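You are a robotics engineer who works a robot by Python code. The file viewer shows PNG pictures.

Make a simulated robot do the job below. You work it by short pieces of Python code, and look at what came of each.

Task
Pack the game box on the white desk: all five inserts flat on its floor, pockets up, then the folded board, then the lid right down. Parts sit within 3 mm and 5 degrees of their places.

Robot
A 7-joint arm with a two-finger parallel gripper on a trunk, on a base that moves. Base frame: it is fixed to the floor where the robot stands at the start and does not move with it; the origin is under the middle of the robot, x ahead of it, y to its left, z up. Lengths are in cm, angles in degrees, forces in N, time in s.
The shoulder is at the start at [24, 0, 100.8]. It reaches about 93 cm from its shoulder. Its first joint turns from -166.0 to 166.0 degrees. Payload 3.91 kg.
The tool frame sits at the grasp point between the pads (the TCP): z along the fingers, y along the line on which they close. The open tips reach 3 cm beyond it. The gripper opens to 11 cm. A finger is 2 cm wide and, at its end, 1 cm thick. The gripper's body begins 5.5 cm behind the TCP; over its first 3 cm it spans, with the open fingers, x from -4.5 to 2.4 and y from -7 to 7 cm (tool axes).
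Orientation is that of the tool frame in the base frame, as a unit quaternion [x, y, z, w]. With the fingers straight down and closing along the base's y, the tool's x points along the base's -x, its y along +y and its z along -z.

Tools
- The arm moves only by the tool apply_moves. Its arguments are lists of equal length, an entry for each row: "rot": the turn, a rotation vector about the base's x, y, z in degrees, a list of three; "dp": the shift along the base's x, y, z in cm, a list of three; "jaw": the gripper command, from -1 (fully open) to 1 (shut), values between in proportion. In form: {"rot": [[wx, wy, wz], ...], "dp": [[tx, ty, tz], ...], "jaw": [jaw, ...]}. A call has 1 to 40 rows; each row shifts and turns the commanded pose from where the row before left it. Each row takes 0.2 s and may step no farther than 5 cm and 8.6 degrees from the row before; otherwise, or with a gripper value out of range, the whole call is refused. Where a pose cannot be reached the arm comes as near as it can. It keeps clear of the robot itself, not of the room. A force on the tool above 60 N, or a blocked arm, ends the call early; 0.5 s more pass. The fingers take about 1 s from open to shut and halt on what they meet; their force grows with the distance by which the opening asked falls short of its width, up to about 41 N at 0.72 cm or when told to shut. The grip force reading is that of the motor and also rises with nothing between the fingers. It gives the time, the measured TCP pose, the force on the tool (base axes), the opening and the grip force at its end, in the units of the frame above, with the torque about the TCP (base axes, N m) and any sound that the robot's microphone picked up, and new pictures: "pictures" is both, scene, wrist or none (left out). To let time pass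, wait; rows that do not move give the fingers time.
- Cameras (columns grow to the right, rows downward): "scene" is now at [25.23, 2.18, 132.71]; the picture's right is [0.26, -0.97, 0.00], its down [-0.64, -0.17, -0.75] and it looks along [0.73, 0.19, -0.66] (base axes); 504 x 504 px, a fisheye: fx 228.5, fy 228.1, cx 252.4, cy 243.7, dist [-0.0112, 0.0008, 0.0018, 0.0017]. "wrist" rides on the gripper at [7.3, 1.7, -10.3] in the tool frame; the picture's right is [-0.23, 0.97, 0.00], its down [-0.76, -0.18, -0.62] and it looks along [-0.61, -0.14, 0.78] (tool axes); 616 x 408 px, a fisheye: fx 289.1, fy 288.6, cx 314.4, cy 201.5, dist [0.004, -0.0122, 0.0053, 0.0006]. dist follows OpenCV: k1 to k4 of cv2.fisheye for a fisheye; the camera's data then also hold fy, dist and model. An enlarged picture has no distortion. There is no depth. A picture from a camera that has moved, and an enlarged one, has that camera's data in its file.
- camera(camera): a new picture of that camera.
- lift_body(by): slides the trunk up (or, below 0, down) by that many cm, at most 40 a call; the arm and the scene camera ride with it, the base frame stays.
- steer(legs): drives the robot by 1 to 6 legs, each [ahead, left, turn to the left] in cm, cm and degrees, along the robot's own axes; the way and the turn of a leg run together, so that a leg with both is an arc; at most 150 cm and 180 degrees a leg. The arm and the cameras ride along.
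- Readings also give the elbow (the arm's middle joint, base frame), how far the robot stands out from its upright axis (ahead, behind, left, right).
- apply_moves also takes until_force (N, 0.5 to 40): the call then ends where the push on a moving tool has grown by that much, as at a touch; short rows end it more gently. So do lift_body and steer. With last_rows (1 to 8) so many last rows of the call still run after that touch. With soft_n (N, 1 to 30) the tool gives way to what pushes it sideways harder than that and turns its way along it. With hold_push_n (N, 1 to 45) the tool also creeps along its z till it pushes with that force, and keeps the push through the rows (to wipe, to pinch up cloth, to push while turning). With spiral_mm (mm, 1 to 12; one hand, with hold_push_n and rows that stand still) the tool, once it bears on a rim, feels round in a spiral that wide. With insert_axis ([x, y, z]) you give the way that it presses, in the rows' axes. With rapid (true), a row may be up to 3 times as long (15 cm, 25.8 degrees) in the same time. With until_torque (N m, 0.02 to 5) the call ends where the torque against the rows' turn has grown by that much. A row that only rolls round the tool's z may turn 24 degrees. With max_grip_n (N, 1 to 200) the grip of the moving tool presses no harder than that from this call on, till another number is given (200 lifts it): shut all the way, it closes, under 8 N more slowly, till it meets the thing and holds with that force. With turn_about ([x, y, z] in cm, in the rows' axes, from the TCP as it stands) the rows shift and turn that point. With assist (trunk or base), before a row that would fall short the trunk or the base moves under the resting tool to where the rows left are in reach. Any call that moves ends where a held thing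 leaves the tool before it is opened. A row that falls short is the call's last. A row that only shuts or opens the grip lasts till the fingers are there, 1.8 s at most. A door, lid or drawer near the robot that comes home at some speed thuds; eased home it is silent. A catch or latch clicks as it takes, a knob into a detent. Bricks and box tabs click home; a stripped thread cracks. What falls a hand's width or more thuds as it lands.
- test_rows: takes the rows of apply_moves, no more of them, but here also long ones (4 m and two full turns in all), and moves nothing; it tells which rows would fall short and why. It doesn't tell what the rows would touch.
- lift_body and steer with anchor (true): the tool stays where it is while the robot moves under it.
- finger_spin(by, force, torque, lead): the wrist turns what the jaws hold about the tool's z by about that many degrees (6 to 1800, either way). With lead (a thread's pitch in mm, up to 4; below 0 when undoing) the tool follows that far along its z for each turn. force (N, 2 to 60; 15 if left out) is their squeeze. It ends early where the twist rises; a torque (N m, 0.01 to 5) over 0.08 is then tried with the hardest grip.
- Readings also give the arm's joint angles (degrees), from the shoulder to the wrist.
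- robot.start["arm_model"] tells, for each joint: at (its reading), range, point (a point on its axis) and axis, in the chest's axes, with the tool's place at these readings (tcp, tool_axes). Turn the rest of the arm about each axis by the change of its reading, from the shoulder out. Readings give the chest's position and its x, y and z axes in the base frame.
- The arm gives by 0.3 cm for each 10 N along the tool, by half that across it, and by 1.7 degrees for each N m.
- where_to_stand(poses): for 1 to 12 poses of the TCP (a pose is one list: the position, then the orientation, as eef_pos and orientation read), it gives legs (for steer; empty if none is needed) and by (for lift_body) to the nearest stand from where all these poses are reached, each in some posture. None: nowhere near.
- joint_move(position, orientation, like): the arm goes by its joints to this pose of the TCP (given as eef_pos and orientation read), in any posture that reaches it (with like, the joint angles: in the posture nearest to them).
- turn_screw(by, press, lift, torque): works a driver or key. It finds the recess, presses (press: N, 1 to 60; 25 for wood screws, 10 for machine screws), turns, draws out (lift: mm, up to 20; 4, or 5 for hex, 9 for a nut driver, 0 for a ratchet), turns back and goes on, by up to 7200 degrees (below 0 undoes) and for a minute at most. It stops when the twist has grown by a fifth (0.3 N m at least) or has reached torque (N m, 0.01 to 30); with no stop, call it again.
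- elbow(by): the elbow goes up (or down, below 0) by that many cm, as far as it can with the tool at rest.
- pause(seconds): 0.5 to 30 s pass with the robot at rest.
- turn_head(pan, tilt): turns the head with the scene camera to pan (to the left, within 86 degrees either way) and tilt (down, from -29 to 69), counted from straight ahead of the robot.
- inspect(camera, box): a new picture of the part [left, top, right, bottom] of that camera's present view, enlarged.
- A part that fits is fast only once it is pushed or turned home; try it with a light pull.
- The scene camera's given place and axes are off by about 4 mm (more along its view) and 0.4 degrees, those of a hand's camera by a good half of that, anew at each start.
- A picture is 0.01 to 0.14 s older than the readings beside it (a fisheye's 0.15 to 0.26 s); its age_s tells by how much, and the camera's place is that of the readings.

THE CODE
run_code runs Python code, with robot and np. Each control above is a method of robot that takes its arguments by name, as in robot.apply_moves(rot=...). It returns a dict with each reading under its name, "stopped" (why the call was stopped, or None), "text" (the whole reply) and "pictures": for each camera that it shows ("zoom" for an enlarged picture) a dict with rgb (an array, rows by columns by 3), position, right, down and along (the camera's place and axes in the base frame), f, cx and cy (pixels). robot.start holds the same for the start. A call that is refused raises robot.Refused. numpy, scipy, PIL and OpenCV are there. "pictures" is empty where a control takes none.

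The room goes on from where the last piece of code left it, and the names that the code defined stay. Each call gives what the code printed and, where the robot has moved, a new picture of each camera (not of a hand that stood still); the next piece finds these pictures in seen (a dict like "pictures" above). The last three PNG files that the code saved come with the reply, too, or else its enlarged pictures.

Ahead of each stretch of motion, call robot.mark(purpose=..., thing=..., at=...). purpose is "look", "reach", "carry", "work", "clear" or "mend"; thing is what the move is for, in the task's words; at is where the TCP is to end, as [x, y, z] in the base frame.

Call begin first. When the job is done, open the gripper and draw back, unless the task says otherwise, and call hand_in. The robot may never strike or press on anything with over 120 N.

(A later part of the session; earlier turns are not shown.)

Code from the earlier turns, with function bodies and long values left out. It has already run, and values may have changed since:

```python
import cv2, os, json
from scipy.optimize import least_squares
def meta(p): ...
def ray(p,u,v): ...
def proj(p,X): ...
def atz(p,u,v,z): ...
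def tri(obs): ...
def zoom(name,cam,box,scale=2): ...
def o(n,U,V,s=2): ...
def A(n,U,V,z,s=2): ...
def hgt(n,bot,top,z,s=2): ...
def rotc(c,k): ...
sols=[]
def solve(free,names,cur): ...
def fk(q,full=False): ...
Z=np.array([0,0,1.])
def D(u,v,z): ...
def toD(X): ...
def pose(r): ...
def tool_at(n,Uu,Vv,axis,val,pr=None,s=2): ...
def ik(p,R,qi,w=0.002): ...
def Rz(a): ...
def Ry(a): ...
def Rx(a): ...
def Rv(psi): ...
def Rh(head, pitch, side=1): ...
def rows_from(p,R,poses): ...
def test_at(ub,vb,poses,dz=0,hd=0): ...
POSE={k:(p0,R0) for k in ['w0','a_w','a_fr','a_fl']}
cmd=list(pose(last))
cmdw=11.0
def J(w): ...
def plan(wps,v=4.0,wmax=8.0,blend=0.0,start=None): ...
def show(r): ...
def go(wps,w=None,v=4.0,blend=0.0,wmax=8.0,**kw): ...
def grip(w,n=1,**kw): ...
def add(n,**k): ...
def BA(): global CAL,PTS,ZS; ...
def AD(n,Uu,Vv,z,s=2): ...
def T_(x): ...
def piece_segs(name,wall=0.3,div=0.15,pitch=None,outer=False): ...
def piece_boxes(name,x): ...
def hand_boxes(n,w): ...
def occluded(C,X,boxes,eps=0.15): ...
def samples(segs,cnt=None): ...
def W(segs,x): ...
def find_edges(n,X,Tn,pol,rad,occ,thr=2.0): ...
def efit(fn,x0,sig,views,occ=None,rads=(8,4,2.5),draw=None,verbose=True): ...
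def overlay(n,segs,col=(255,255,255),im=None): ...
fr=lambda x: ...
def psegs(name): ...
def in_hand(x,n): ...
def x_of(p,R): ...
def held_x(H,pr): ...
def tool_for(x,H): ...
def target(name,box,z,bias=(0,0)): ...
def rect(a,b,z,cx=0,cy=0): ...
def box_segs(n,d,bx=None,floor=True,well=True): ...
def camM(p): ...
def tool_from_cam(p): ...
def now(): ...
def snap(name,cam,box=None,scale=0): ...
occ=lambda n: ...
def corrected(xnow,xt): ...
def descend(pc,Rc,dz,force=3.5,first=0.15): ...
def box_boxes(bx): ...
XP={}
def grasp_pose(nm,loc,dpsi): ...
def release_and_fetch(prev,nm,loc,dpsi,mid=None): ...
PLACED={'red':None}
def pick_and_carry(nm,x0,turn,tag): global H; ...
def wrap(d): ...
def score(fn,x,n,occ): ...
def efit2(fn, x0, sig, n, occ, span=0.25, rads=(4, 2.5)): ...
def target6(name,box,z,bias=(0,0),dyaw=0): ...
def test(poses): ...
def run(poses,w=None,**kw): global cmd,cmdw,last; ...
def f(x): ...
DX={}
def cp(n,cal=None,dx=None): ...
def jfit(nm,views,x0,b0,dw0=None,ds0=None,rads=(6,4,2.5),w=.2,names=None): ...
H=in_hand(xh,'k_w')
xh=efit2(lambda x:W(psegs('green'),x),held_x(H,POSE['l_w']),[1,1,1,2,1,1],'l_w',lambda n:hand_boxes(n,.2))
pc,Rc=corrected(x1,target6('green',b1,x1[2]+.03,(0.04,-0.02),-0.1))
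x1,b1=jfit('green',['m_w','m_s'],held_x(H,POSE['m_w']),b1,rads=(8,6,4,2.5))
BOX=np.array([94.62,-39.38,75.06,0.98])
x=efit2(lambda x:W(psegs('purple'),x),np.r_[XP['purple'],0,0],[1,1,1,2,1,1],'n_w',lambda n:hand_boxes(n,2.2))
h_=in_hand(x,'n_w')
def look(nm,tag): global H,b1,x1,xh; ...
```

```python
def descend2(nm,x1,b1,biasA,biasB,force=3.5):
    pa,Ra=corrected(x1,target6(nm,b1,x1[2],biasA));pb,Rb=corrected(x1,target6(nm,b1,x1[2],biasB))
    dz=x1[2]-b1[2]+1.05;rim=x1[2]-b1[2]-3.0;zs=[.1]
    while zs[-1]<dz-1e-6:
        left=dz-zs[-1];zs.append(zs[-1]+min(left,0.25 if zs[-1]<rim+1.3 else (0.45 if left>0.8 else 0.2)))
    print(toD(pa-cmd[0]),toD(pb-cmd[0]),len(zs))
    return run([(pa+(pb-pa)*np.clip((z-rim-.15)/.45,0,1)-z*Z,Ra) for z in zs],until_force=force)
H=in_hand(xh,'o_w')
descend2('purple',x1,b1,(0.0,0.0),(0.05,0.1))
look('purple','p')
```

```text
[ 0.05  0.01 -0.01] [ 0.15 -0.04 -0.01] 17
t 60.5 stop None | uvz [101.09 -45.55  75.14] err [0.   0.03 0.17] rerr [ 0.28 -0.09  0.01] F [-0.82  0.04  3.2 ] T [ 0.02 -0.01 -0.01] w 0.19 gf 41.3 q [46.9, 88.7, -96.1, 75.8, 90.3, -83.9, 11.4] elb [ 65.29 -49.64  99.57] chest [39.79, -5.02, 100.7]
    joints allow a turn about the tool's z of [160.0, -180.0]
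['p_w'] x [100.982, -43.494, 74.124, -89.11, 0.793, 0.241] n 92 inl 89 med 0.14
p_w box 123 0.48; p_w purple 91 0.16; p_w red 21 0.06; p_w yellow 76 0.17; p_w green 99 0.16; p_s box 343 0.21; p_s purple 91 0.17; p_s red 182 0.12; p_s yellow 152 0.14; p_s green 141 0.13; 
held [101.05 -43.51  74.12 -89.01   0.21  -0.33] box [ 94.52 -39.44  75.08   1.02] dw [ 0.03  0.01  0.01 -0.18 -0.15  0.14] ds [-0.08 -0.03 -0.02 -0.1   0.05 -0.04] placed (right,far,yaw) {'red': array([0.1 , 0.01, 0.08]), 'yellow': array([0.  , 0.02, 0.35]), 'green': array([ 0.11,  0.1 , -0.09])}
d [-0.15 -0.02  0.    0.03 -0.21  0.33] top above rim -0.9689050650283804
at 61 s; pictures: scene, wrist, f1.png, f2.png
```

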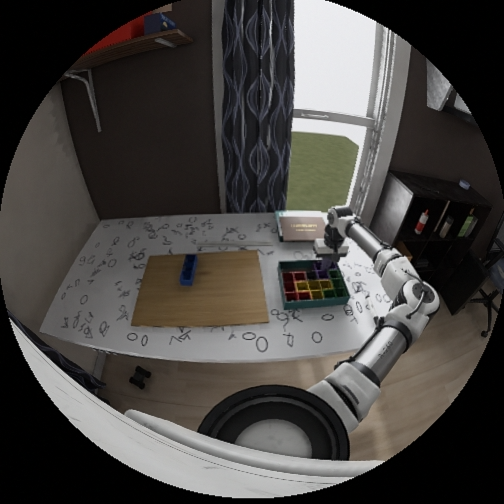

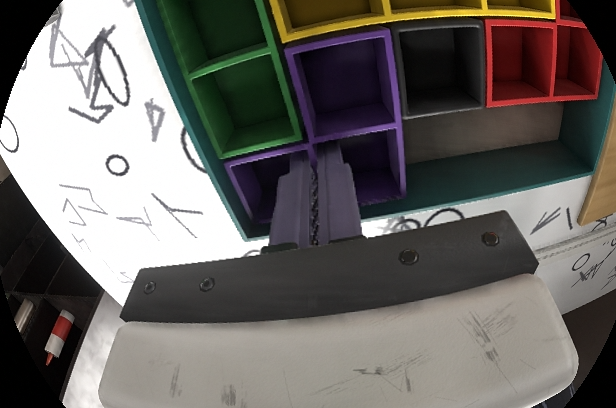

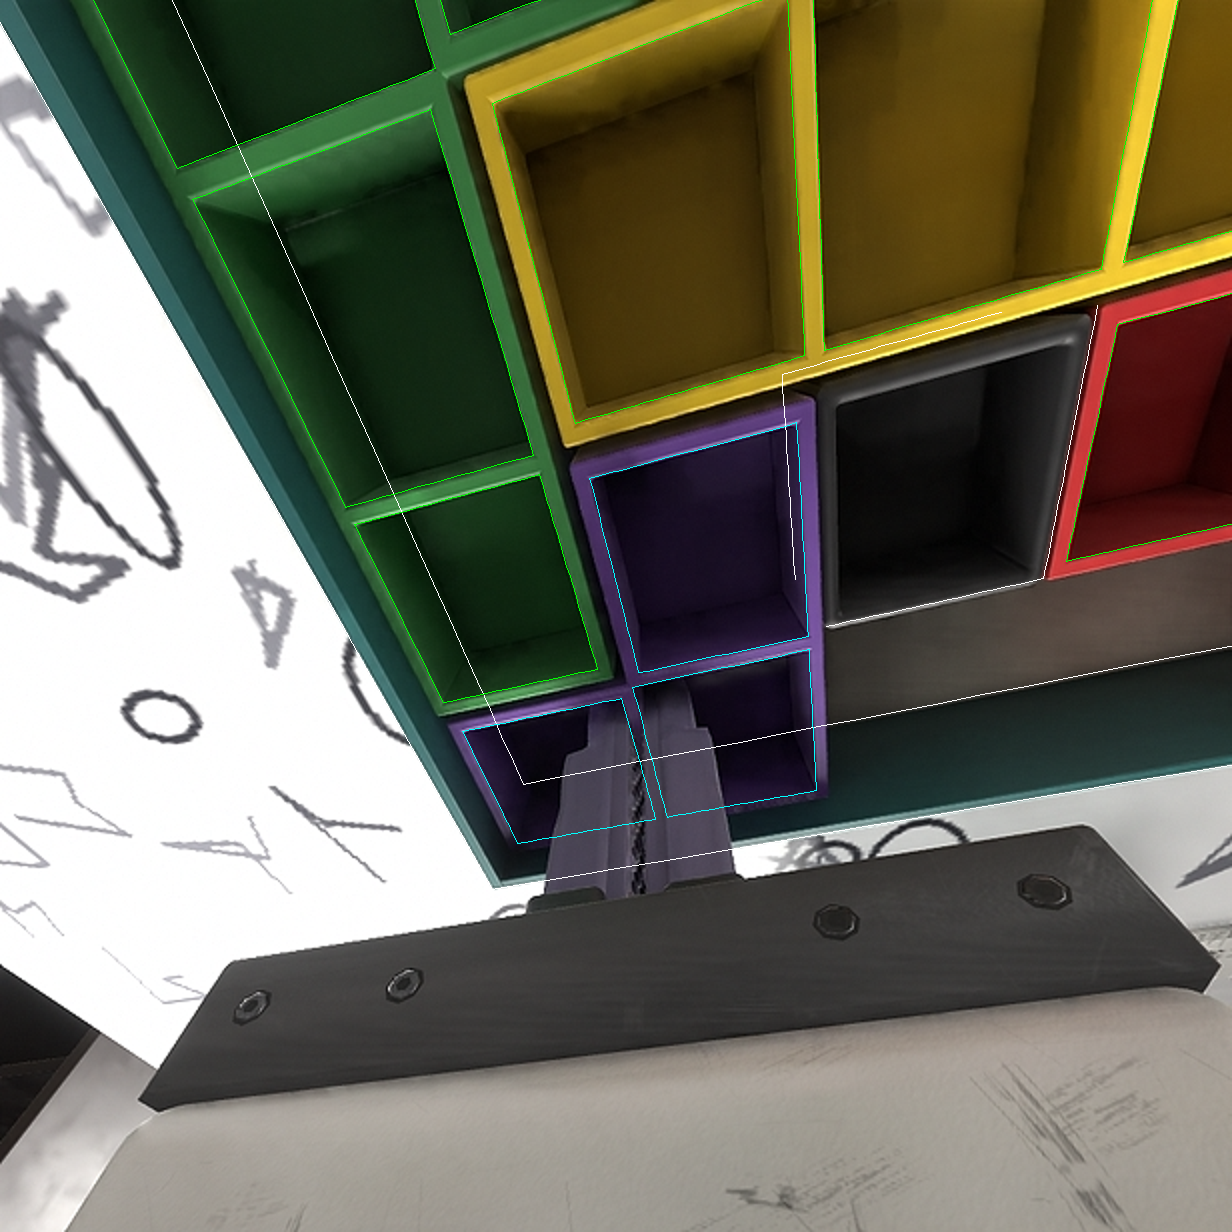

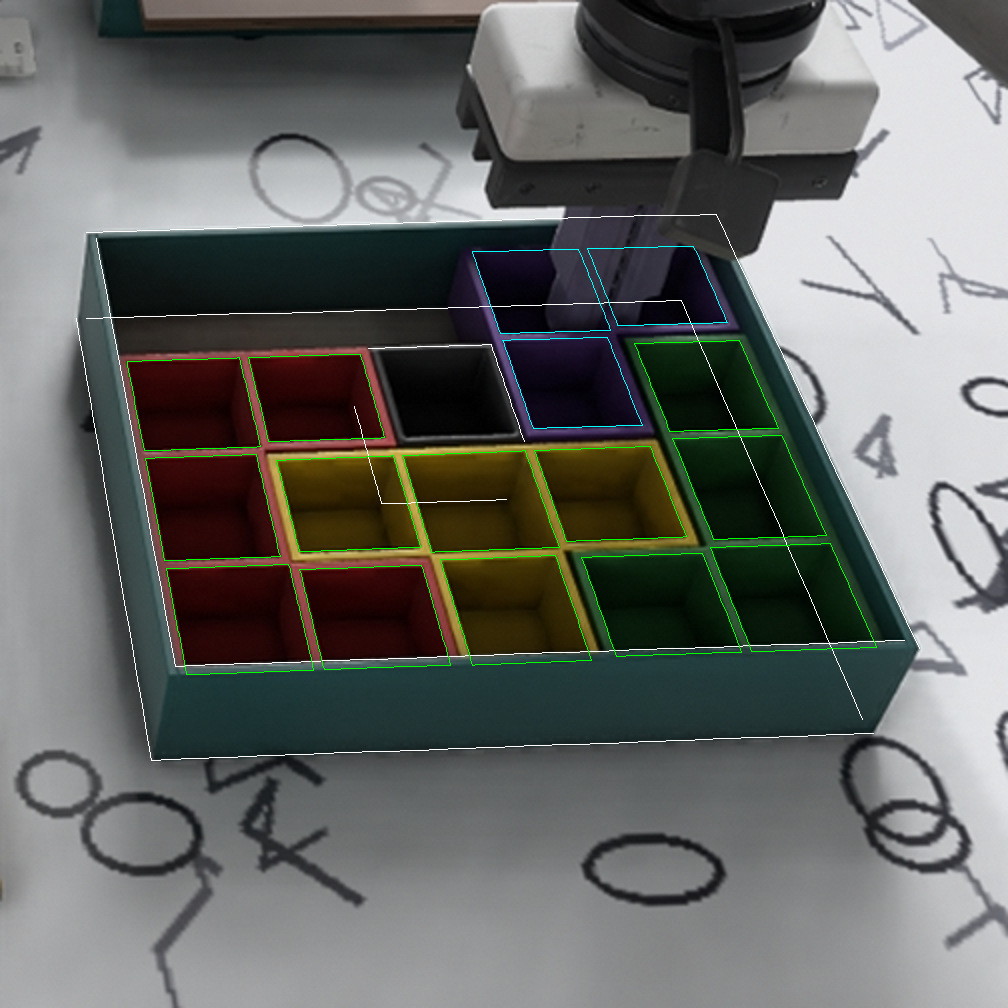

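```python
PLACED['purple']=None
sols[0]['blue']=(3,[(0,3),(1,3),(2,3)])
BOX=np.array([94.56,-39.4,75.06,1.0])
release_and_fetch('purple','blue',(0,6.3),90)
snap('q_w','wrist',[110,0,510,300]);snap('q_s','scene',[270,240,355,325])
x=efit2(lambda x:W(psegs('blue'),x),np.r_[XP['blue'],0,0],[1,1,1,2,1,1],'q_w',lambda n:hand_boxes(n,2.2))
h_=in_hand(x,'q_w');print(h_)
assert np.linalg.norm(h_[0]-[0,6.3,1.0])<0.5
pick_and_carry('blue',x,-88,'r')
```

```text
t 61.3 stop None | uvz [101.08 -45.59  74.97] err [-0.01 -0.01  0.  ] rerr [ 0.28 -0.09  0.01] F [ 0.07 -1.17 -0.3 ] T [-0.02 -0.02 -0.03] w 2.18 gf 0.0 q [46.9, 88.5, -96.2, 75.8, 90.1, -83.7, 11.4] elb [ 65.11 -49.83  99.3 ] chest [39.81, -5.03, 100.68]
    mean force [-0.37, 0.28, 1.3]
    joints allow a turn about the tool's z of [160.0, -180.0]
t 66.1 stop None | uvz [103.4    3.12  75.63] err [-0.13 -0.07 -0.02] rerr [-0.02  0.41 -0.24] F [-0.51  1.09  0.7 ] T [ 0.02 -0.02  0.02] w 2.18 gf 0.1 q [-0.8, 87.6, -94.4, 74.2, 89.2, -85.4, -30.5] elb [ 81.66 -25.4   99.17] chest [39.77, -5.07, 101.02]
    joints allow a turn about the tool's z of [200.0, -140.0]
['q_w'] x [97.298, 3.168, 74.488, -0.947, 0.138, 0.248] n 106 inl 105 med 0.1
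(array([0.05, 6.12, 1.2 ]), array([[ 1., -0.,  0.],
       [-0., -1.,  0.],
       [ 0., -0., -1.]]))
t 66.9 stop None | uvz [103.38   3.12  75.66] err [-0.15 -0.07  0.01] rerr [ 0.05  0.32 -0.24] F [-0.17  0.47 -0.1 ] T [ 0.04 -0.05 -0.01] w 0.19 gf 40.7 q [-0.8, 87.6, -94.4, 74.3, 89.1, -85.3, -30.5] elb [ 81.66 -25.4   99.17] chest [39.76, -5.07, 101.02]
    mean force [0.15, -0.24, 0.09]
    joints allow a turn about the tool's z of [200.0, -140.0]
['r_w0'] x [97.188, 3.169, 74.842, -1.886, -0.974, -1.449] n 93 inl 87 med 0.14
[0.05 6.23 0.86]
t 70.7 stop None | uvz [100.89 -37.19  79.22] err [-0.07 -0.05 -0.05] rerr [ 0.15  0.01 -0.11] F [-0.02  0.63 -1.  ] T [-0.04 -0.01 -0.02] w 0.19 gf 40.8 q [45.2, 91.6, -93.4, 86.0, 93.2, -85.2, 22.1] elb [ 66.27 -49.12 101.72] chest [39.71, -4.99, 100.92]
    joints allow a turn about the tool's z of [150.0, -190.0]
['r_w'] x [100.665, -30.944, 78.525, -89.101, 0.177, -0.863] n 93 inl 88 med 0.12
r_w box 87 0.36; r_w blue 92 0.13; r_w red 143 0.12; r_w yellow 141 0.15; r_w green 106 0.17; r_w purple 107 0.11; r_s box 275 0.13; r_s blue 93 0.16; r_s red 182 0.14; r_s yellow 152 0.15; r_s green 142 0.08; r_s purple 106 0.13; 
held [100.8  -30.88  78.5  -88.11   1.67  -1.77] box [ 94.65 -39.46  74.94   0.99] dw [ 0.02  0.02  0.07 -0.06 -0.29  0.24] ds [-0.05 -0.04 -0.15 -0.04 -0.02 -0.06] placed (right,far,yaw) {'red': array([0.09, 0.01, 0.07]), 'yellow': array([-0.01,  0.03,  0.45]), 'green': array([ 0.1 ,  0.11, -0.06]), 'purple': array([ 0.05,  0.17, -0.15])}
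d [ 0.01 -0.07  0.   -0.9  -1.67  1.77] top above rim 3.555387900233484
at 71 s; pictures: scene, wrist, f1.png, f2.png
```

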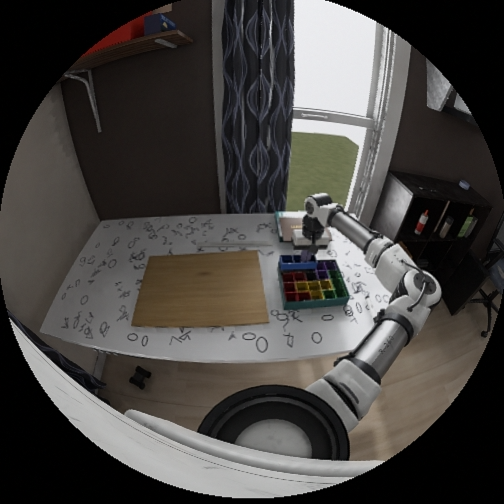

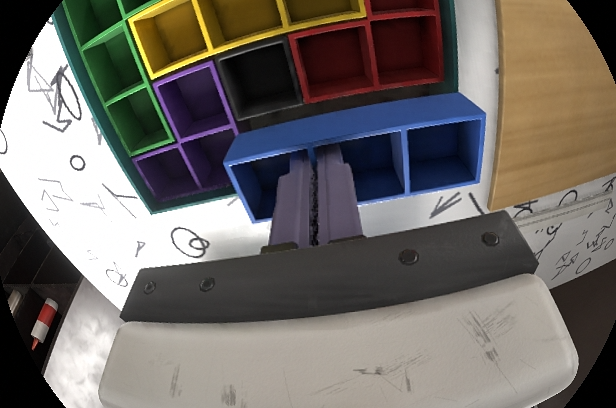

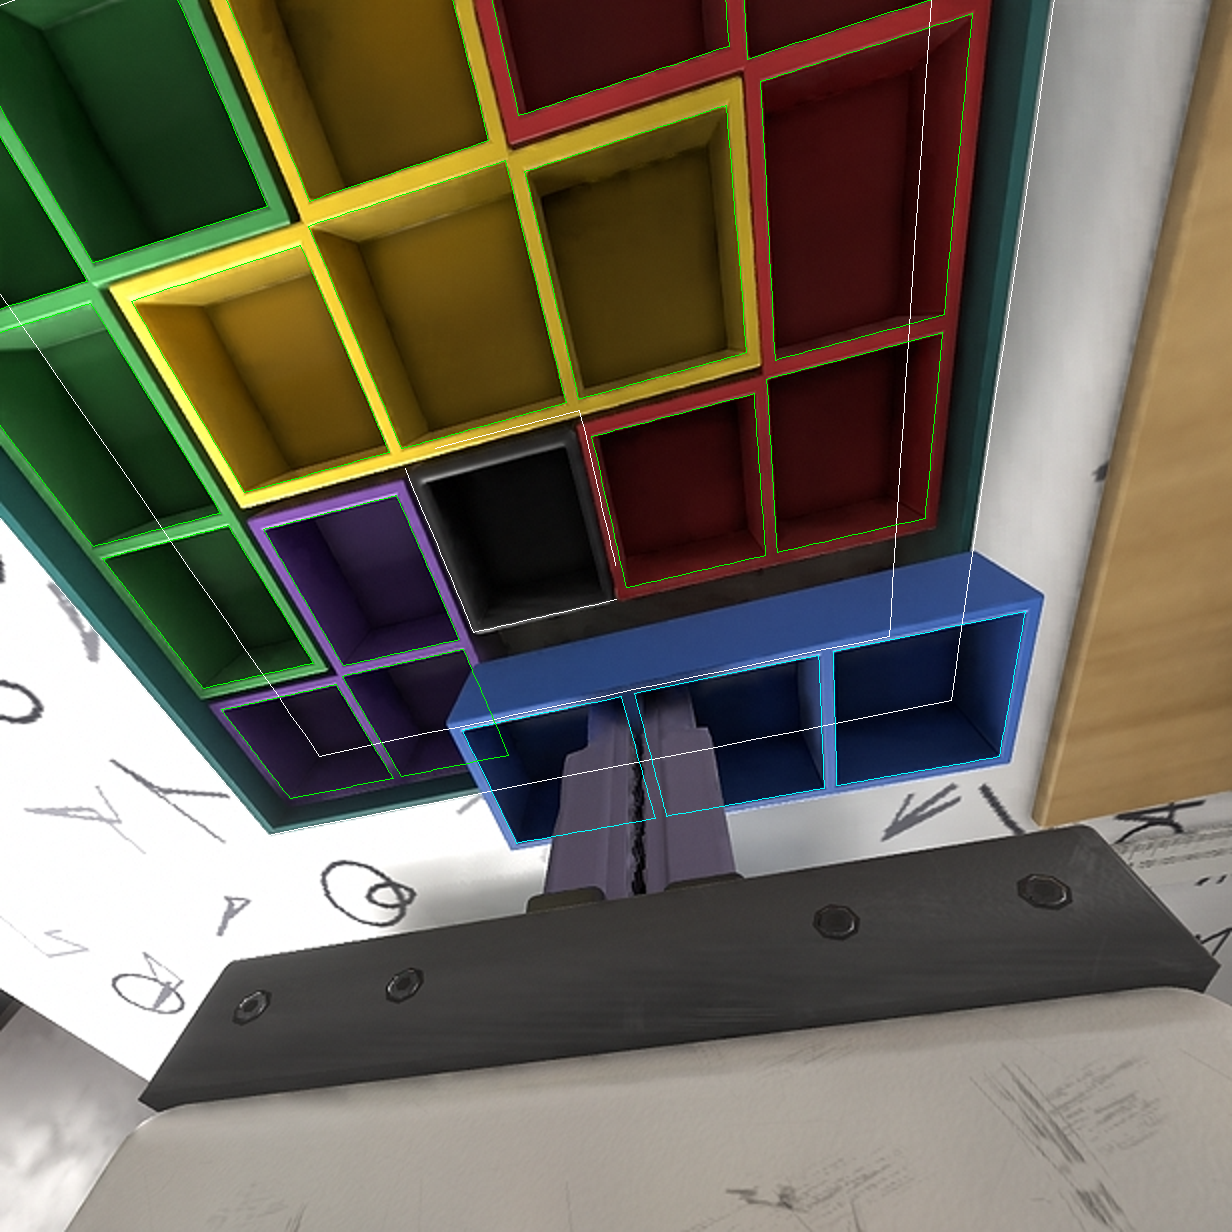

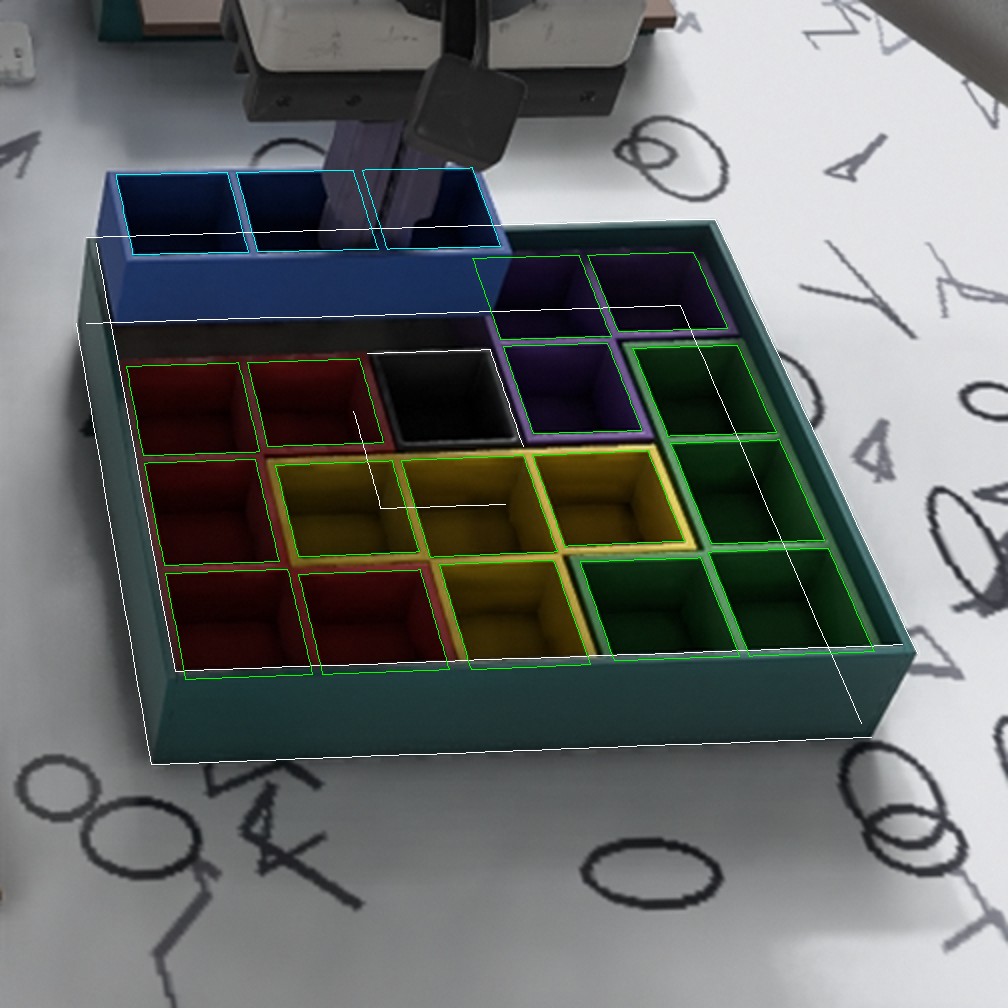

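```python
print('by tool',held_x((np.array([0.05,6.27,1.0]),np.diag([1.,-1,-1])),cmd))
_ps=psegs
def psegs(name):
    s=_ps(name)
    if name=='blue' and EXTRA:
        s=s+[((2.04,-2.04,-2.97),(2.04,10.44,-2.97),0),((2.04,-2.04,-2.97),(2.04,-2.04,0),0),((2.04,10.44,-2.97),(2.04,10.44,0),0),((-2.04,-2.04,0),(-2.04,10.44,0),0)]
    return s
EXTRA=True
x2,b2=jfit('blue',['r_w','r_s'],x1,b1,DX['r_w'],DX['r_s'],rads=(4,2.5))
EXTRA=False
os.remove('f2.png');os.remove('f1.png')
```

```text
by tool [100.71 -30.85  78.46 -88.06   1.71  -0.83]
r_w box 87 0.36; r_w blue 164 0.19; r_w red 143 0.12; r_w yellow 141 0.14; r_w green 106 0.18; r_w purple 107 0.12; r_s box 276 0.14; r_s blue 151 0.19; r_s red 182 0.14; r_s yellow 152 0.15; r_s green 142 0.08; r_s purple 107 0.13; 
held [100.8  -30.88  78.49 -88.05   1.75  -1.17] box [ 94.66 -39.46  74.94   0.99] dw [ 0.02  0.02  0.07 -0.05 -0.31  0.24] ds [-0.05 -0.04 -0.15 -0.03 -0.02 -0.06] placed (right,far,yaw) {'red': array([0.09, 0.01, 0.07]), 'yellow': array([-0.01,  0.03,  0.45]), 'green': array([ 0.1 ,  0.11, -0.06]), 'purple': array([ 0.05,  0.17, -0.14])}
d [ 0.02 -0.07  0.   -0.96 -1.75  1.17] top above rim 3.5462646822899586
at 71 s; pictures: none, as the robot has not moved
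```

```python
x2[5]=-1.0
H=in_hand(x2,'r_w')
descend2('blue',x2,b2,(0.03,0.0),(0.0,0.05))
look('blue','s')
```

```text
[-0.07 -0.08  0.19] [-0.02 -0.05  0.19] 16
t 74.7 stop stopped in row 16: the force on the tool changed by as much as was asked; the commanded pose now lies on the row's line, as far along as the tool got | uvz [100.82 -37.13  75.01] err [-0.12  0.05  0.14] rerr [ 0.05 -0.06  0.04] F [0.41 1.02 0.2 ] T [-0.01  0.06 -0.01] w 0.19 gf 41.0 q [43.9, 89.6, -96.9, 85.1, 90.3, -83.2, 23.4] elb [ 66.85 -48.53 100.12] chest [39.72, -5.01, 100.67]
    joints allow a turn about the tool's z of [150.0, -190.0]
    stopped in row 16 the force on the tool changed by as much as was asked; the commanded pose now lies on the row's line, as far along as the tool got
['s_w'] x [100.741, -30.969, 74.078, -89.059, 0.012, 0.632] n 93 inl 90 med 0.13
s_w box 92 0.46; s_w blue 91 0.11; s_w red 109 0.29; s_w yellow 131 0.16; s_w green 60 0.24; s_w purple 119 0.23; s_s box 287 0.17; s_s blue 87 0.15; s_s red 182 0.16; s_s yellow 152 0.16; s_s green 142 0.1; s_s purple 117 0.15; 
held [100.81 -30.98  74.11 -88.86  -0.12   0.37] box [ 94.64 -39.48  75.12   0.99] dw [ 0.03  0.02  0.   -0.11 -0.34  0.2 ] ds [-0.06 -0.03 -0.01 -0.07 -0.03 -0.05] placed (right,far,yaw) {'red': array([0.08, 0.01, 0.12]), 'yellow': array([-0.02,  0.03,  0.5 ]), 'green': array([ 0.09,  0.11, -0.04]), 'purple': array([ 0.04,  0.18, -0.1 ])}
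d [-0.02  0.    0.   -0.15  0.12 -0.37] top above rim -1.0175176101142398
at 75 s; pictures: scene, wrist, f1.png, f2.png
```

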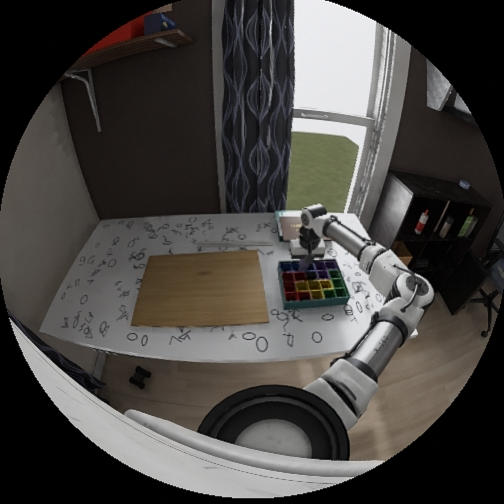

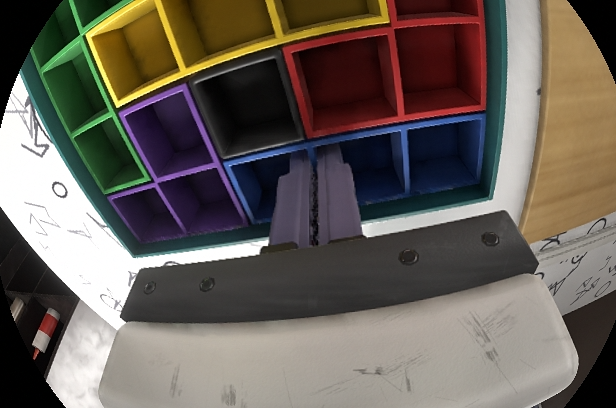

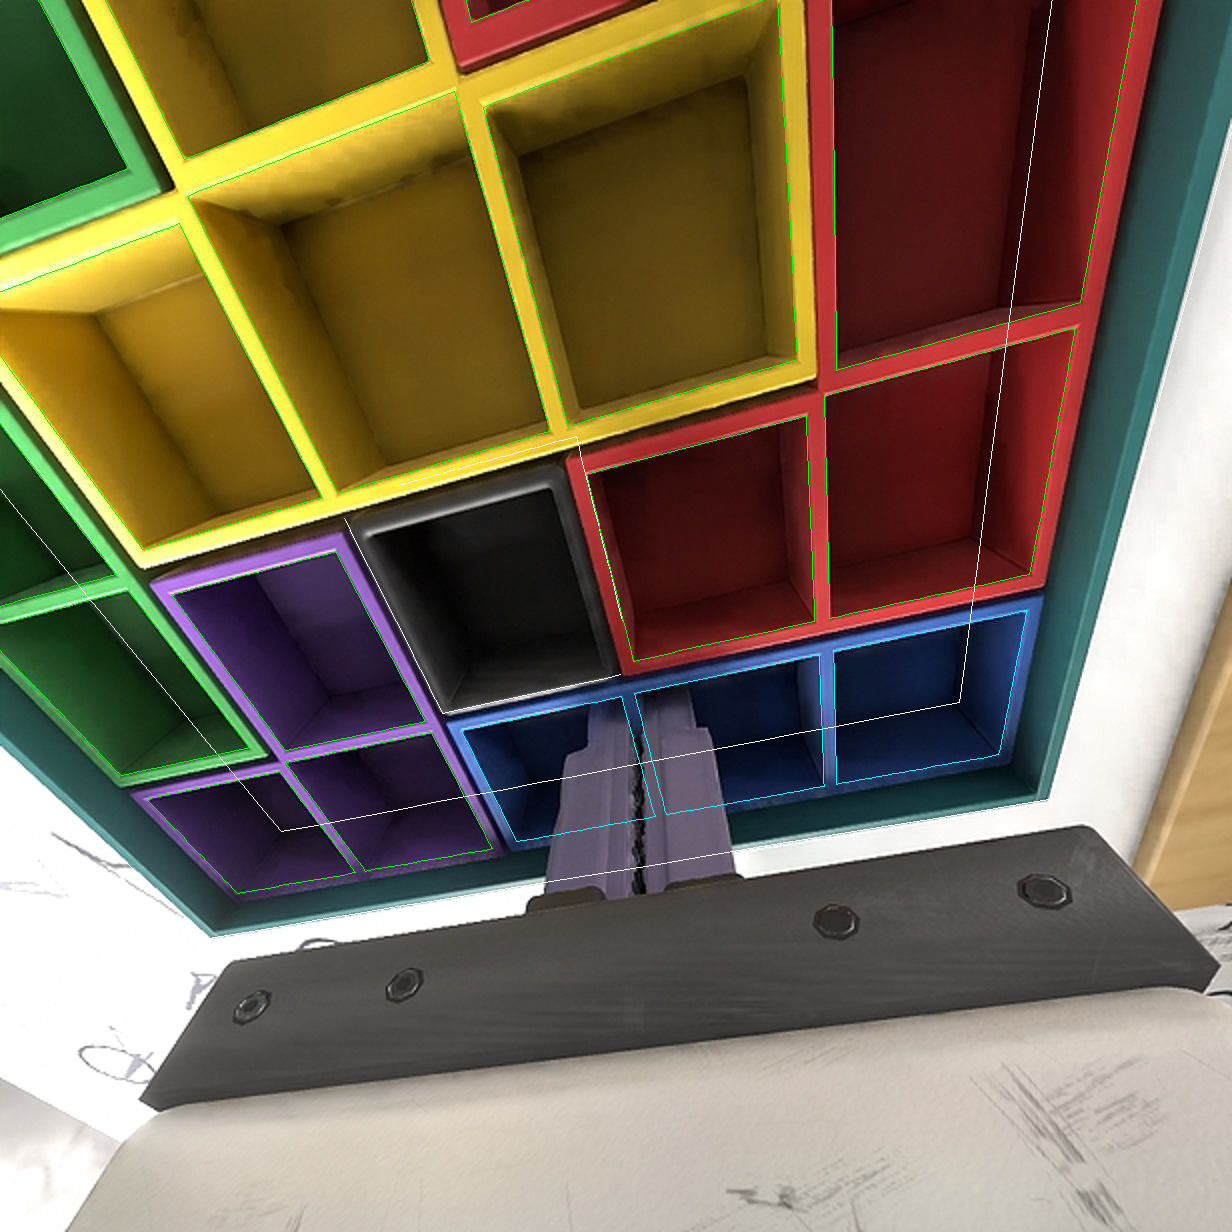

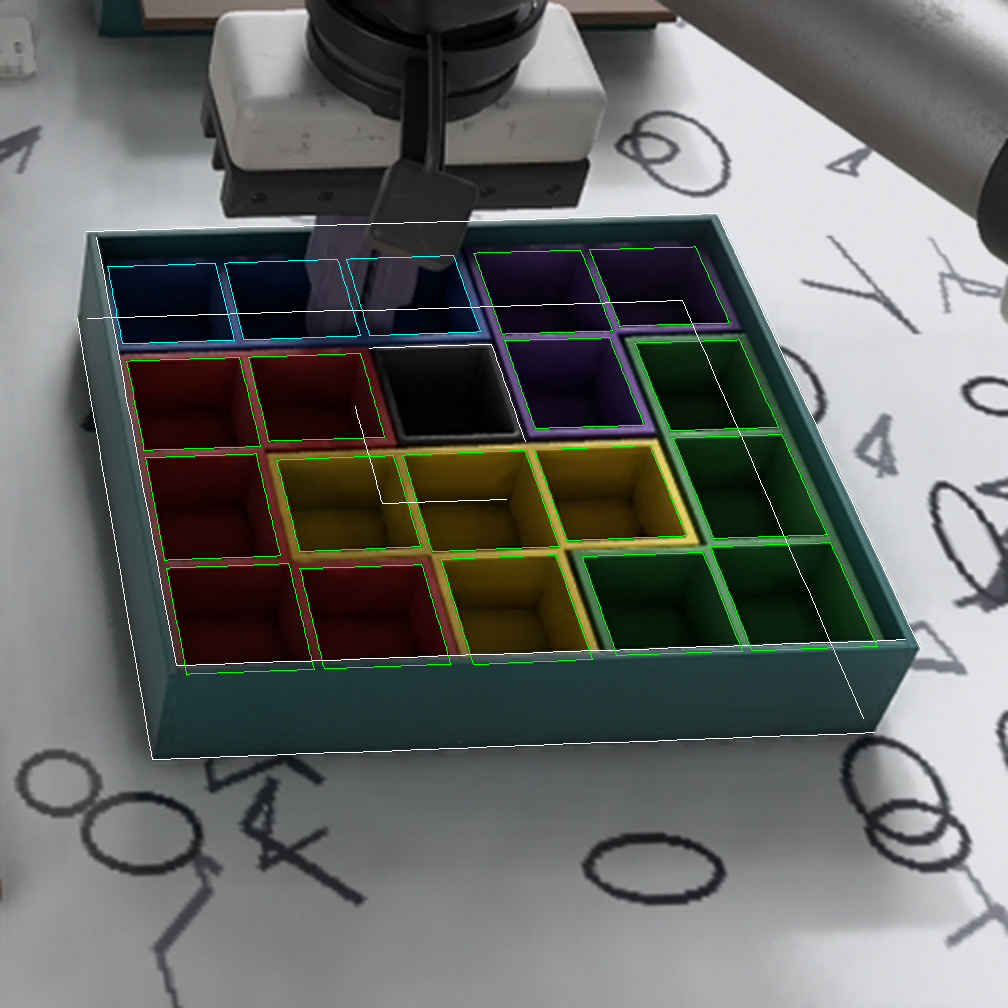

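```python
PLACED['blue']=None
BOX=np.array([94.62,-39.44,75.06,1.0]);ZD=70.74
ob=[('b_lid','G',(-1,-1,0),177,692),('b_lid','G',(1,-1,0),933,683),('b_lid','G',(1,1,0),773,338),('b_lid','G',(-1,1,0),108,346),('b_lid','G',(-1,-1,1),176,707),('b_lid','G',(1,-1,1),929,697),
('b_lid','L',(-1,-1,0),120,626),('b_lid','L',(1,-1,0),928,616),('b_lid','L',(1,1,0),757,253),('b_lid','L',(-1,1,0),52,260),('b_lid','L',(-1,-1,1),109,716),('b_lid','L',(1,-1,1),898,707),('b_lid','L',(-1,1,1),46,350),
('a_lid','G',(-1,-1,0),235,674),('a_lid','G',(1,-1,0),859,668),('a_lid','G',(1,1,0),709,427),('a_lid','G',(-1,1,0),149,433),
('a_lid','L',(-1,-1,0),181,633),('a_lid','L',(1,-1,0),850,628),('a_lid','L',(1,1,0),688,367),('a_lid','L',(-1,1,0),91,373),('a_lid','L',(-1,-1,1),165,716),('a_lid','L',(1,-1,1),825,710),
('e_w4','G',(-1,-1,0),581,1101),('e_w4','G',(-1,1,0),230,1167),('e_w4','L',(-1,-1,1),606,1083),('e_w4','L',(-1,1,0),187,1196)]
def f(x):
    lu,lv,ly,la,lb,lh,gu,gv,gy,ga,gb,gh=x[:12];dx={'b_lid':x[12:18],'a_lid':x[18:24],'e_w4':x[24:30]}
    r=[x[12:18]/.08,x[18:24]/.15,x[24:30]/[.1,.1,.1,.2,.2,.2]]
    for n,k,c,u,v in ob:
        p,R=T_([lu,lv,ZD+lh,ly] if k=='L' else [gu,gv,ZD+lh+gh,gy])
        X=p+R@(np.array(c)*([la,lb,-lh] if k=='L' else [ga,gb,-gh]))
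        r.append((proj(cp(n,dx=dx[n]),X)[0]*2+.5-[u,v])/1.2)
    return np.concatenate(r)
s=least_squares(f,np.r_[128,-42,0,11.2,9.2,3.3,123,-42,0,10.2,8.1,.6,np.zeros(18)]);print(s.x[:6],s.x[6:12],s.x[12:],np.abs(s.fun[18:]).mean())
LID=s.x[:6];GB=s.x[6:12]
print('board near edge',GB[0]-GB[4],'lid near',LID[0]-LID[4],'board bottom z',ZD+LID[5])
```

```text
[127.28 -42.1   -0.09  11.22   9.08   3.31] [122.85 -42.14  -0.18  10.15   8.09   0.52] [ 0.01  0.   -0.01 -0.01 -0.01 -0.01 -0.09 -0.02 -0.04 -0.04  0.03 -0.06
  0.03  0.    0.    0.07 -0.03  0.14] 0.6362818075387305
board near edge 114.75457569649839 lid near 118.19843524822573 board bottom z 74.05064181630071
at 75 s; pictures: none, as the robot has not moved
```

```python
def boxpts(c,h,st=.5):
    g=[np.linspace(-a,a,max(2,int(2*a/st)+1)) for a in h];X=np.stack(np.meshgrid(*g,indexing='ij'),-1).reshape(-1,3)
    return X[(np.abs(np.abs(X)-h)<1e-6).any(1)]+c
def cylpts(r,z0,z1): return np.array([(r*np.cos(a),r*np.sin(a),z) for a in np.linspace(0,6.28,40) for z in np.linspace(z0,z1,int(abs(z1-z0)*2)+2)])
BODY=np.vstack([boxpts((0,0,-8.1),(2.4,5.4,2.6)),boxpts((-3.4,0,-9.5),(1.2,2.5,3)),boxpts((7.5,1.7,-11),(2.2,2.3,2.2)),cylpts(4.6,-10.5,-16),cylpts(6.5,-16,-25)])
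def fingers(w): return np.vstack([np.vstack([boxpts((0,s*(w/2+.5),1.6),(1,.5,1.4),.25),boxpts((0,s*(w/2+.75),-3.4),(1.1,.75,3.6),.25)]) for s in(1,-1)])
def sdf(X,ob):
    p,R,h=ob;q=np.abs((X-p)@R)-h;return np.linalg.norm(np.maximum(q,0),axis=1)+np.minimum(q.max(1),0)
def obox(u,v,ztop,yaw,a,b,h):
    p,R=T_([u,v,ztop-h/2,yaw]);return p,R,np.array([a,b,h/2])
OB={'desk':obox(105.2,-5.2,ZD,0,69.2,35.4,3),'box':obox(*BOX,10.85,8.75,4.33),'lid':obox(LID[0],LID[1],ZD+3.31,LID[2],11.25,9.15,3.3),'board':obox(GB[0],GB[1],ZD+3.83,GB[2],10.15,8.1,.52),'pen':obox(82,-59.3,ZD+1.8,0,1,7.5,1.8)}
def clear(poses,ws=None):
    out={}
    for i,(p,R) in enumerate(poses):
        w=cmdw if ws is None else (ws if np.isscalar(ws) else ws[i])
        for part,X in(('body',BODY),('fing',fingers(w))):
            X=p+X@R.T
            for k,ob in OB.items():
                d=round(float(sdf(X,ob).min()),2)
                if d<out.get((part,k),(3,))[0]:out[(part,k)]=(d,i)
    print(out)
def pad_pose(C,head,pitch,d,w,side=1):
    # TCP pose that puts the lower pad's point d behind the tip at C
    R=Rh(head,pitch,side);return C-R@np.array([0,side*w/2,3-d]),R
Cb=D(GB[0]-GB[4],GB[1],74.05)
pin=pad_pose(Cb-.25*Z,GB[2],19,1.85,8)
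pre=(pin[0]-4*pin[1][:,2]+.6*Z,pin[1])
up=cmd[0]+7*Z
path=plan([(up,cmd[1]),(D(106,-41,83.5),Rh(GB[2],24)),pre],v=3,blend=.6)
ws=[2.2 if i<4 else 8 for i in range(len(path))]
print(toD(pin[0]),toD(pre[0]),len(path));clear(path,ws);clear(plan([pin],start=pre,v=1),8);test(path+[pin])
```

```text
[114.97 -42.14  77.96] [111.19 -42.13  79.86] 20
{('fing', 'desk'): (2.43, 0), ('fing', 'box'): (-1.89, 0), ('body', 'box'): (1.67, 19), ('fing', 'board'): (2.09, 19)}
{('body', 'box'): (1.11, 5), ('fing', 'box'): (1.41, 1), ('fing', 'board'): (0.08, 3), ('fing', 'desk'): (1.51, 5), ('fing', 'lid'): (1.62, 5)}
every row is in reach
at 75 s; pictures: scene, wrist
```

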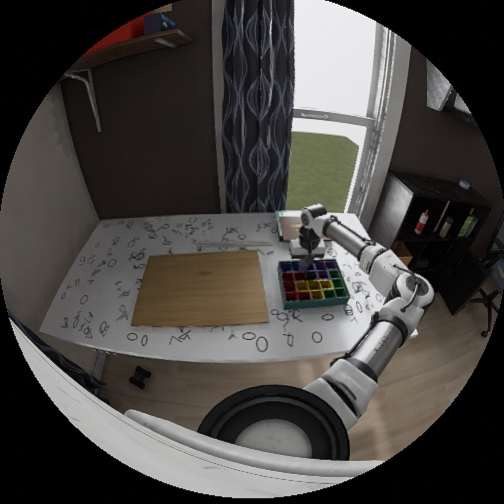

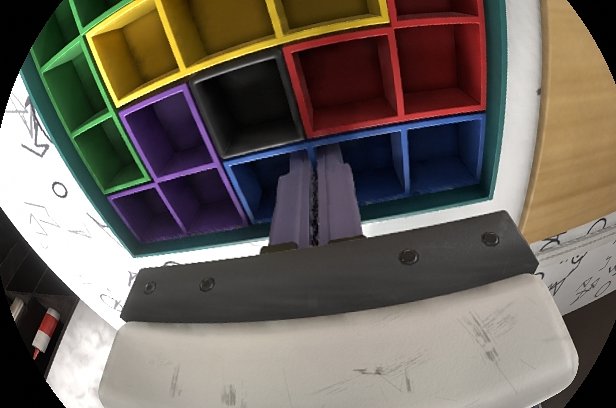

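```python
pin=pad_pose(Cb-.35*Z,GB[2],19,1.85,8)
pre=(pin[0]-3.5*pin[1][:,2]+.2*Z,pin[1])
robot.mark(purpose='clear',thing='blue insert',at=up.tolist())
grip(2.2)
path=plan([(up,cmd[1]),(D(106,-41,83.5),Rh(GB[2],24)),pre],v=3,blend=.6)
robot.mark(purpose='reach',thing='folded board',at=pin[0].tolist())
run(path,[2.2 if i<5 else 8 for i in range(len(path))])
snap('t_s','scene',[265,205,355,295],2);snap('t_w','wrist',[150,0,560,300],2);snap('w_t','wrist')
```

```text
t 75.5 stop None | uvz [100.82 -37.13  75.01] err [-0.12  0.05 -0.  ] rerr [ 0.05 -0.06  0.04] F [-0.79 -0.18 -0.2 ] T [-0.03 -0.03  0.01] w 2.16 gf 0.1 q [44.0, 89.6, -96.9, 85.1, 90.3, -83.2, 23.4] elb [ 66.85 -48.53 100.12] chest [39.72, -5.01, 100.67]
    mean force [0.15, -0.11, -0.02]
    joints allow a turn about the tool's z of [150.0, -190.0]
t 79.8 stop None | uvz [111.59 -42.22  79.34] err [-0.07 -0.09  0.14] rerr [-0.11  0.32 -0.06] F [ 0.16 -0.15  0.1 ] T [-0.02 -0.03  0.05] w 8.0 gf 0.1 q [58.7, 80.0, -102.3, 95.9, 12.0, -23.6, -17.4] elb [ 58.58 -52.31  93.75] chest [39.73, -5.01, 100.62]
    joints allow a turn about the tool's z of [280.0, -250.0]
at 80 s; pictures: scene, wrist, t_s.png, t_w.png
```

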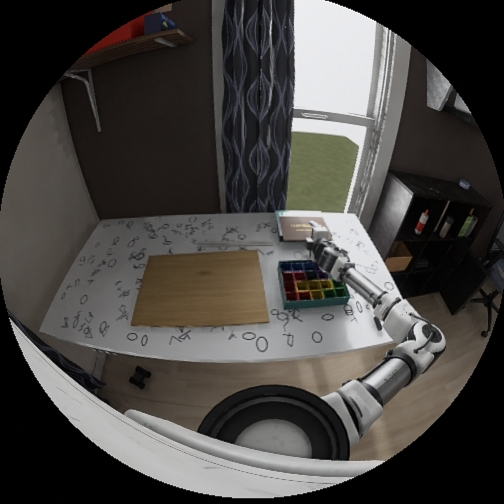

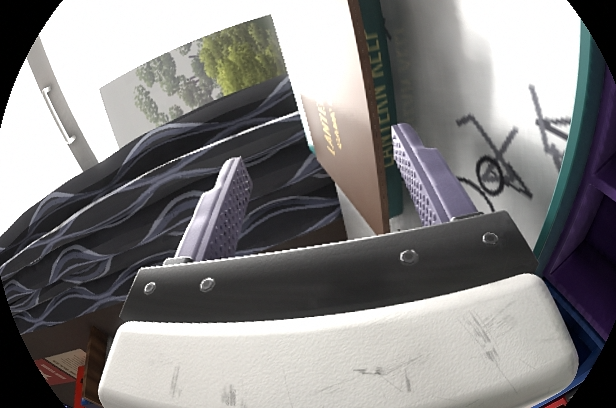

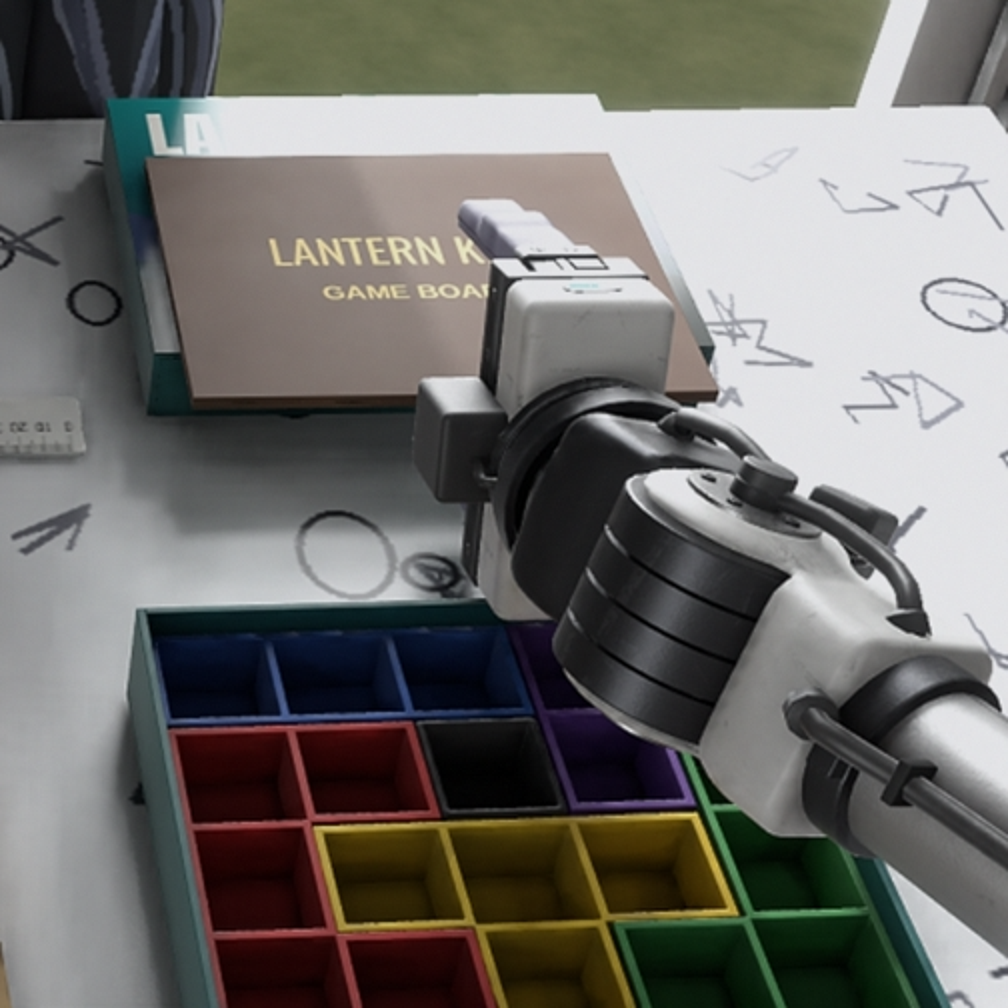

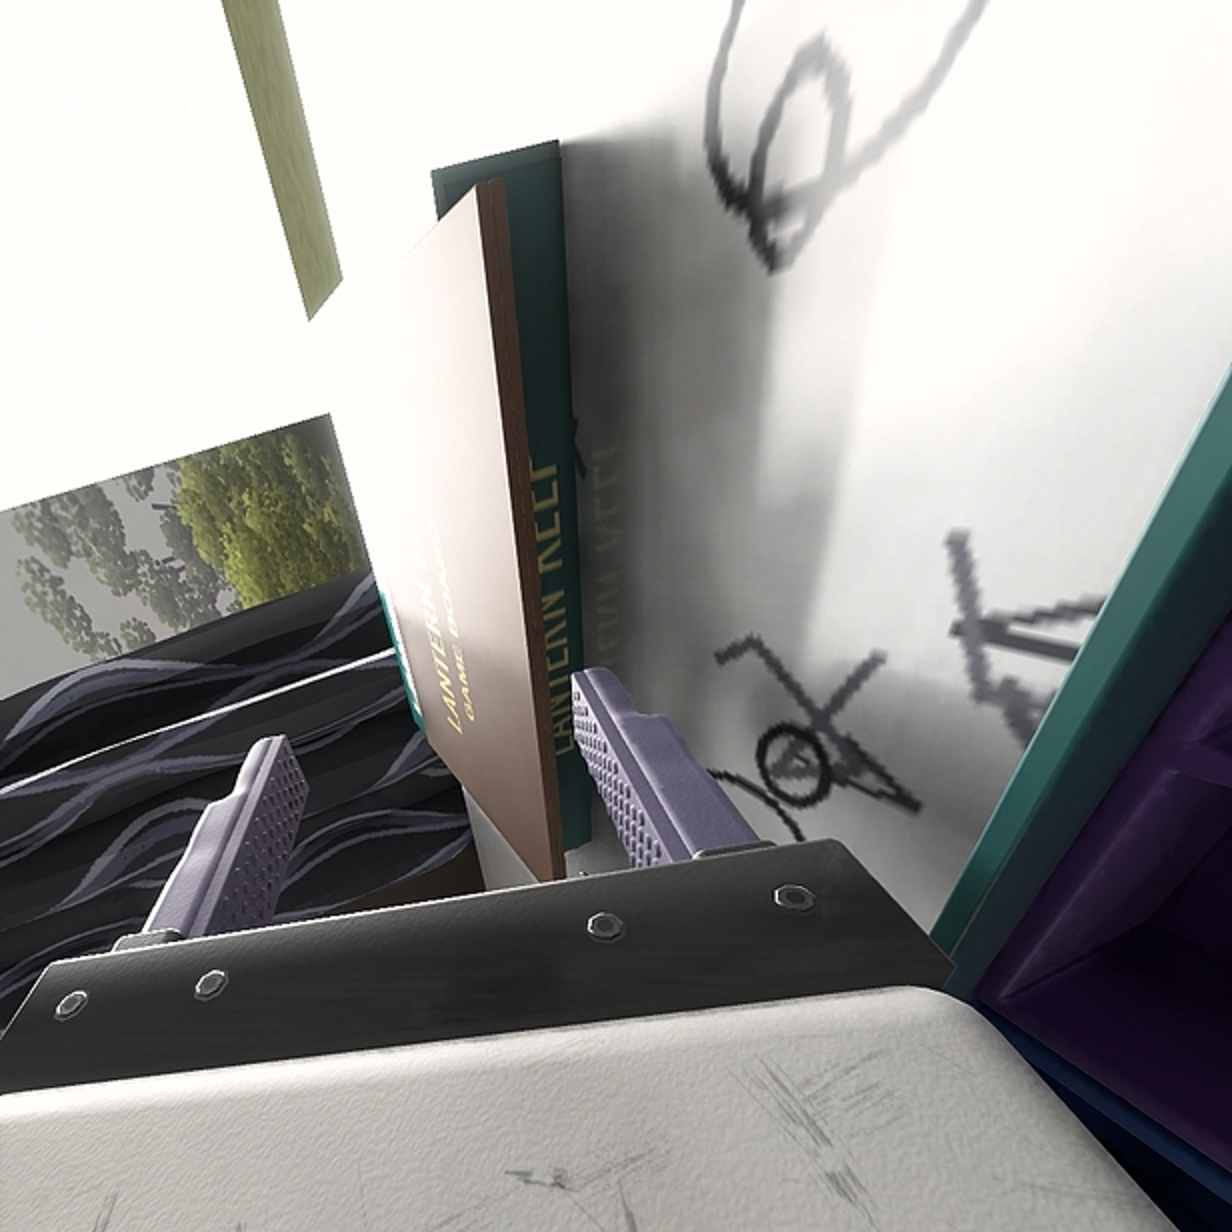

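```python
snap('t_w2','wrist',[310,0,400,30],2)
ob=[q for q in ob if q[0]!='t_w']+[('t_w','G',(1,-1,0),477,184),('t_w','G',(1,-1,1),503,178),('t_w','L',(1,-1,0),432,171),('t_w','L',(1,-1,1),559,139),('t_w','L',(-1,-1,1),591,844)]
def f(x):
    lu,lv,ly,la,lb,lh,gu,gv,gy,ga,gb,gh=x[:12];dx={'b_lid':x[12:18],'a_lid':x[18:24],'e_w4':x[24:30],'t_w':x[30:36]}
    r=[x[12:18]/.1,x[18:24]/.15,x[24:30]/[.1,.1,.1,.2,.2,.2],x[30:36]/[.07,.07,.07,.2,.2,.2]]
    for n,k,c,u,v in ob:
        p,R=T_([lu,lv,ZD+lh,ly] if k=='L' else [gu,gv,ZD+lh+gh,gy])
        X=p+R@(np.array(c)*([la,lb,-lh] if k=='L' else [ga,gb,-gh]))
        r.append((proj(cp(n,dx=dx[n]),X)[0]*2+.5-[u,v])/1.2)
    return np.concatenate(r)
s=least_squares(f,np.r_[LID,GB,np.zeros(24)]);print(s.x[:6],s.x[6:12],s.x[12:],np.abs(s.fun[24:]).mean(),s.fun[-10:])
LID=s.x[:6];GB=s.x[6:12]
print('board near edge',GB[0]-GB[4],'lid near',LID[0]-LID[4],'board bottom z',ZD+LID[5])
a,b=POSE['t_w'];print('edge in tool',b.T@(D(GB[0]-GB[4],GB[1],ZD+LID[5])-s.x[30:33]-a))
```

```text
[127.46 -42.13  -0.13  11.24   9.11   3.3 ] [123.01 -42.16  -0.19  10.16   8.1    0.54] [ 0.03  0.02 -0.    0.01 -0.05 -0.02 -0.08 -0.   -0.01 -0.02  0.   -0.06
  0.11  0.    0.04  0.07 -0.05  0.12 -0.05 -0.01 -0.04 -0.1  -0.05  0.22] 0.6344215287358972 [ 0.63 -0.17  0.73 -0.59 -1.96  0.31  0.23  0.73  0.79 -0.02]
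board near edge 114.91486608989234 lid near 118.35134035967344 board bottom z 74.04073128549464
edge in tool [0.06 3.75 4.95]
at 80 s; pictures: t_w2.png
```

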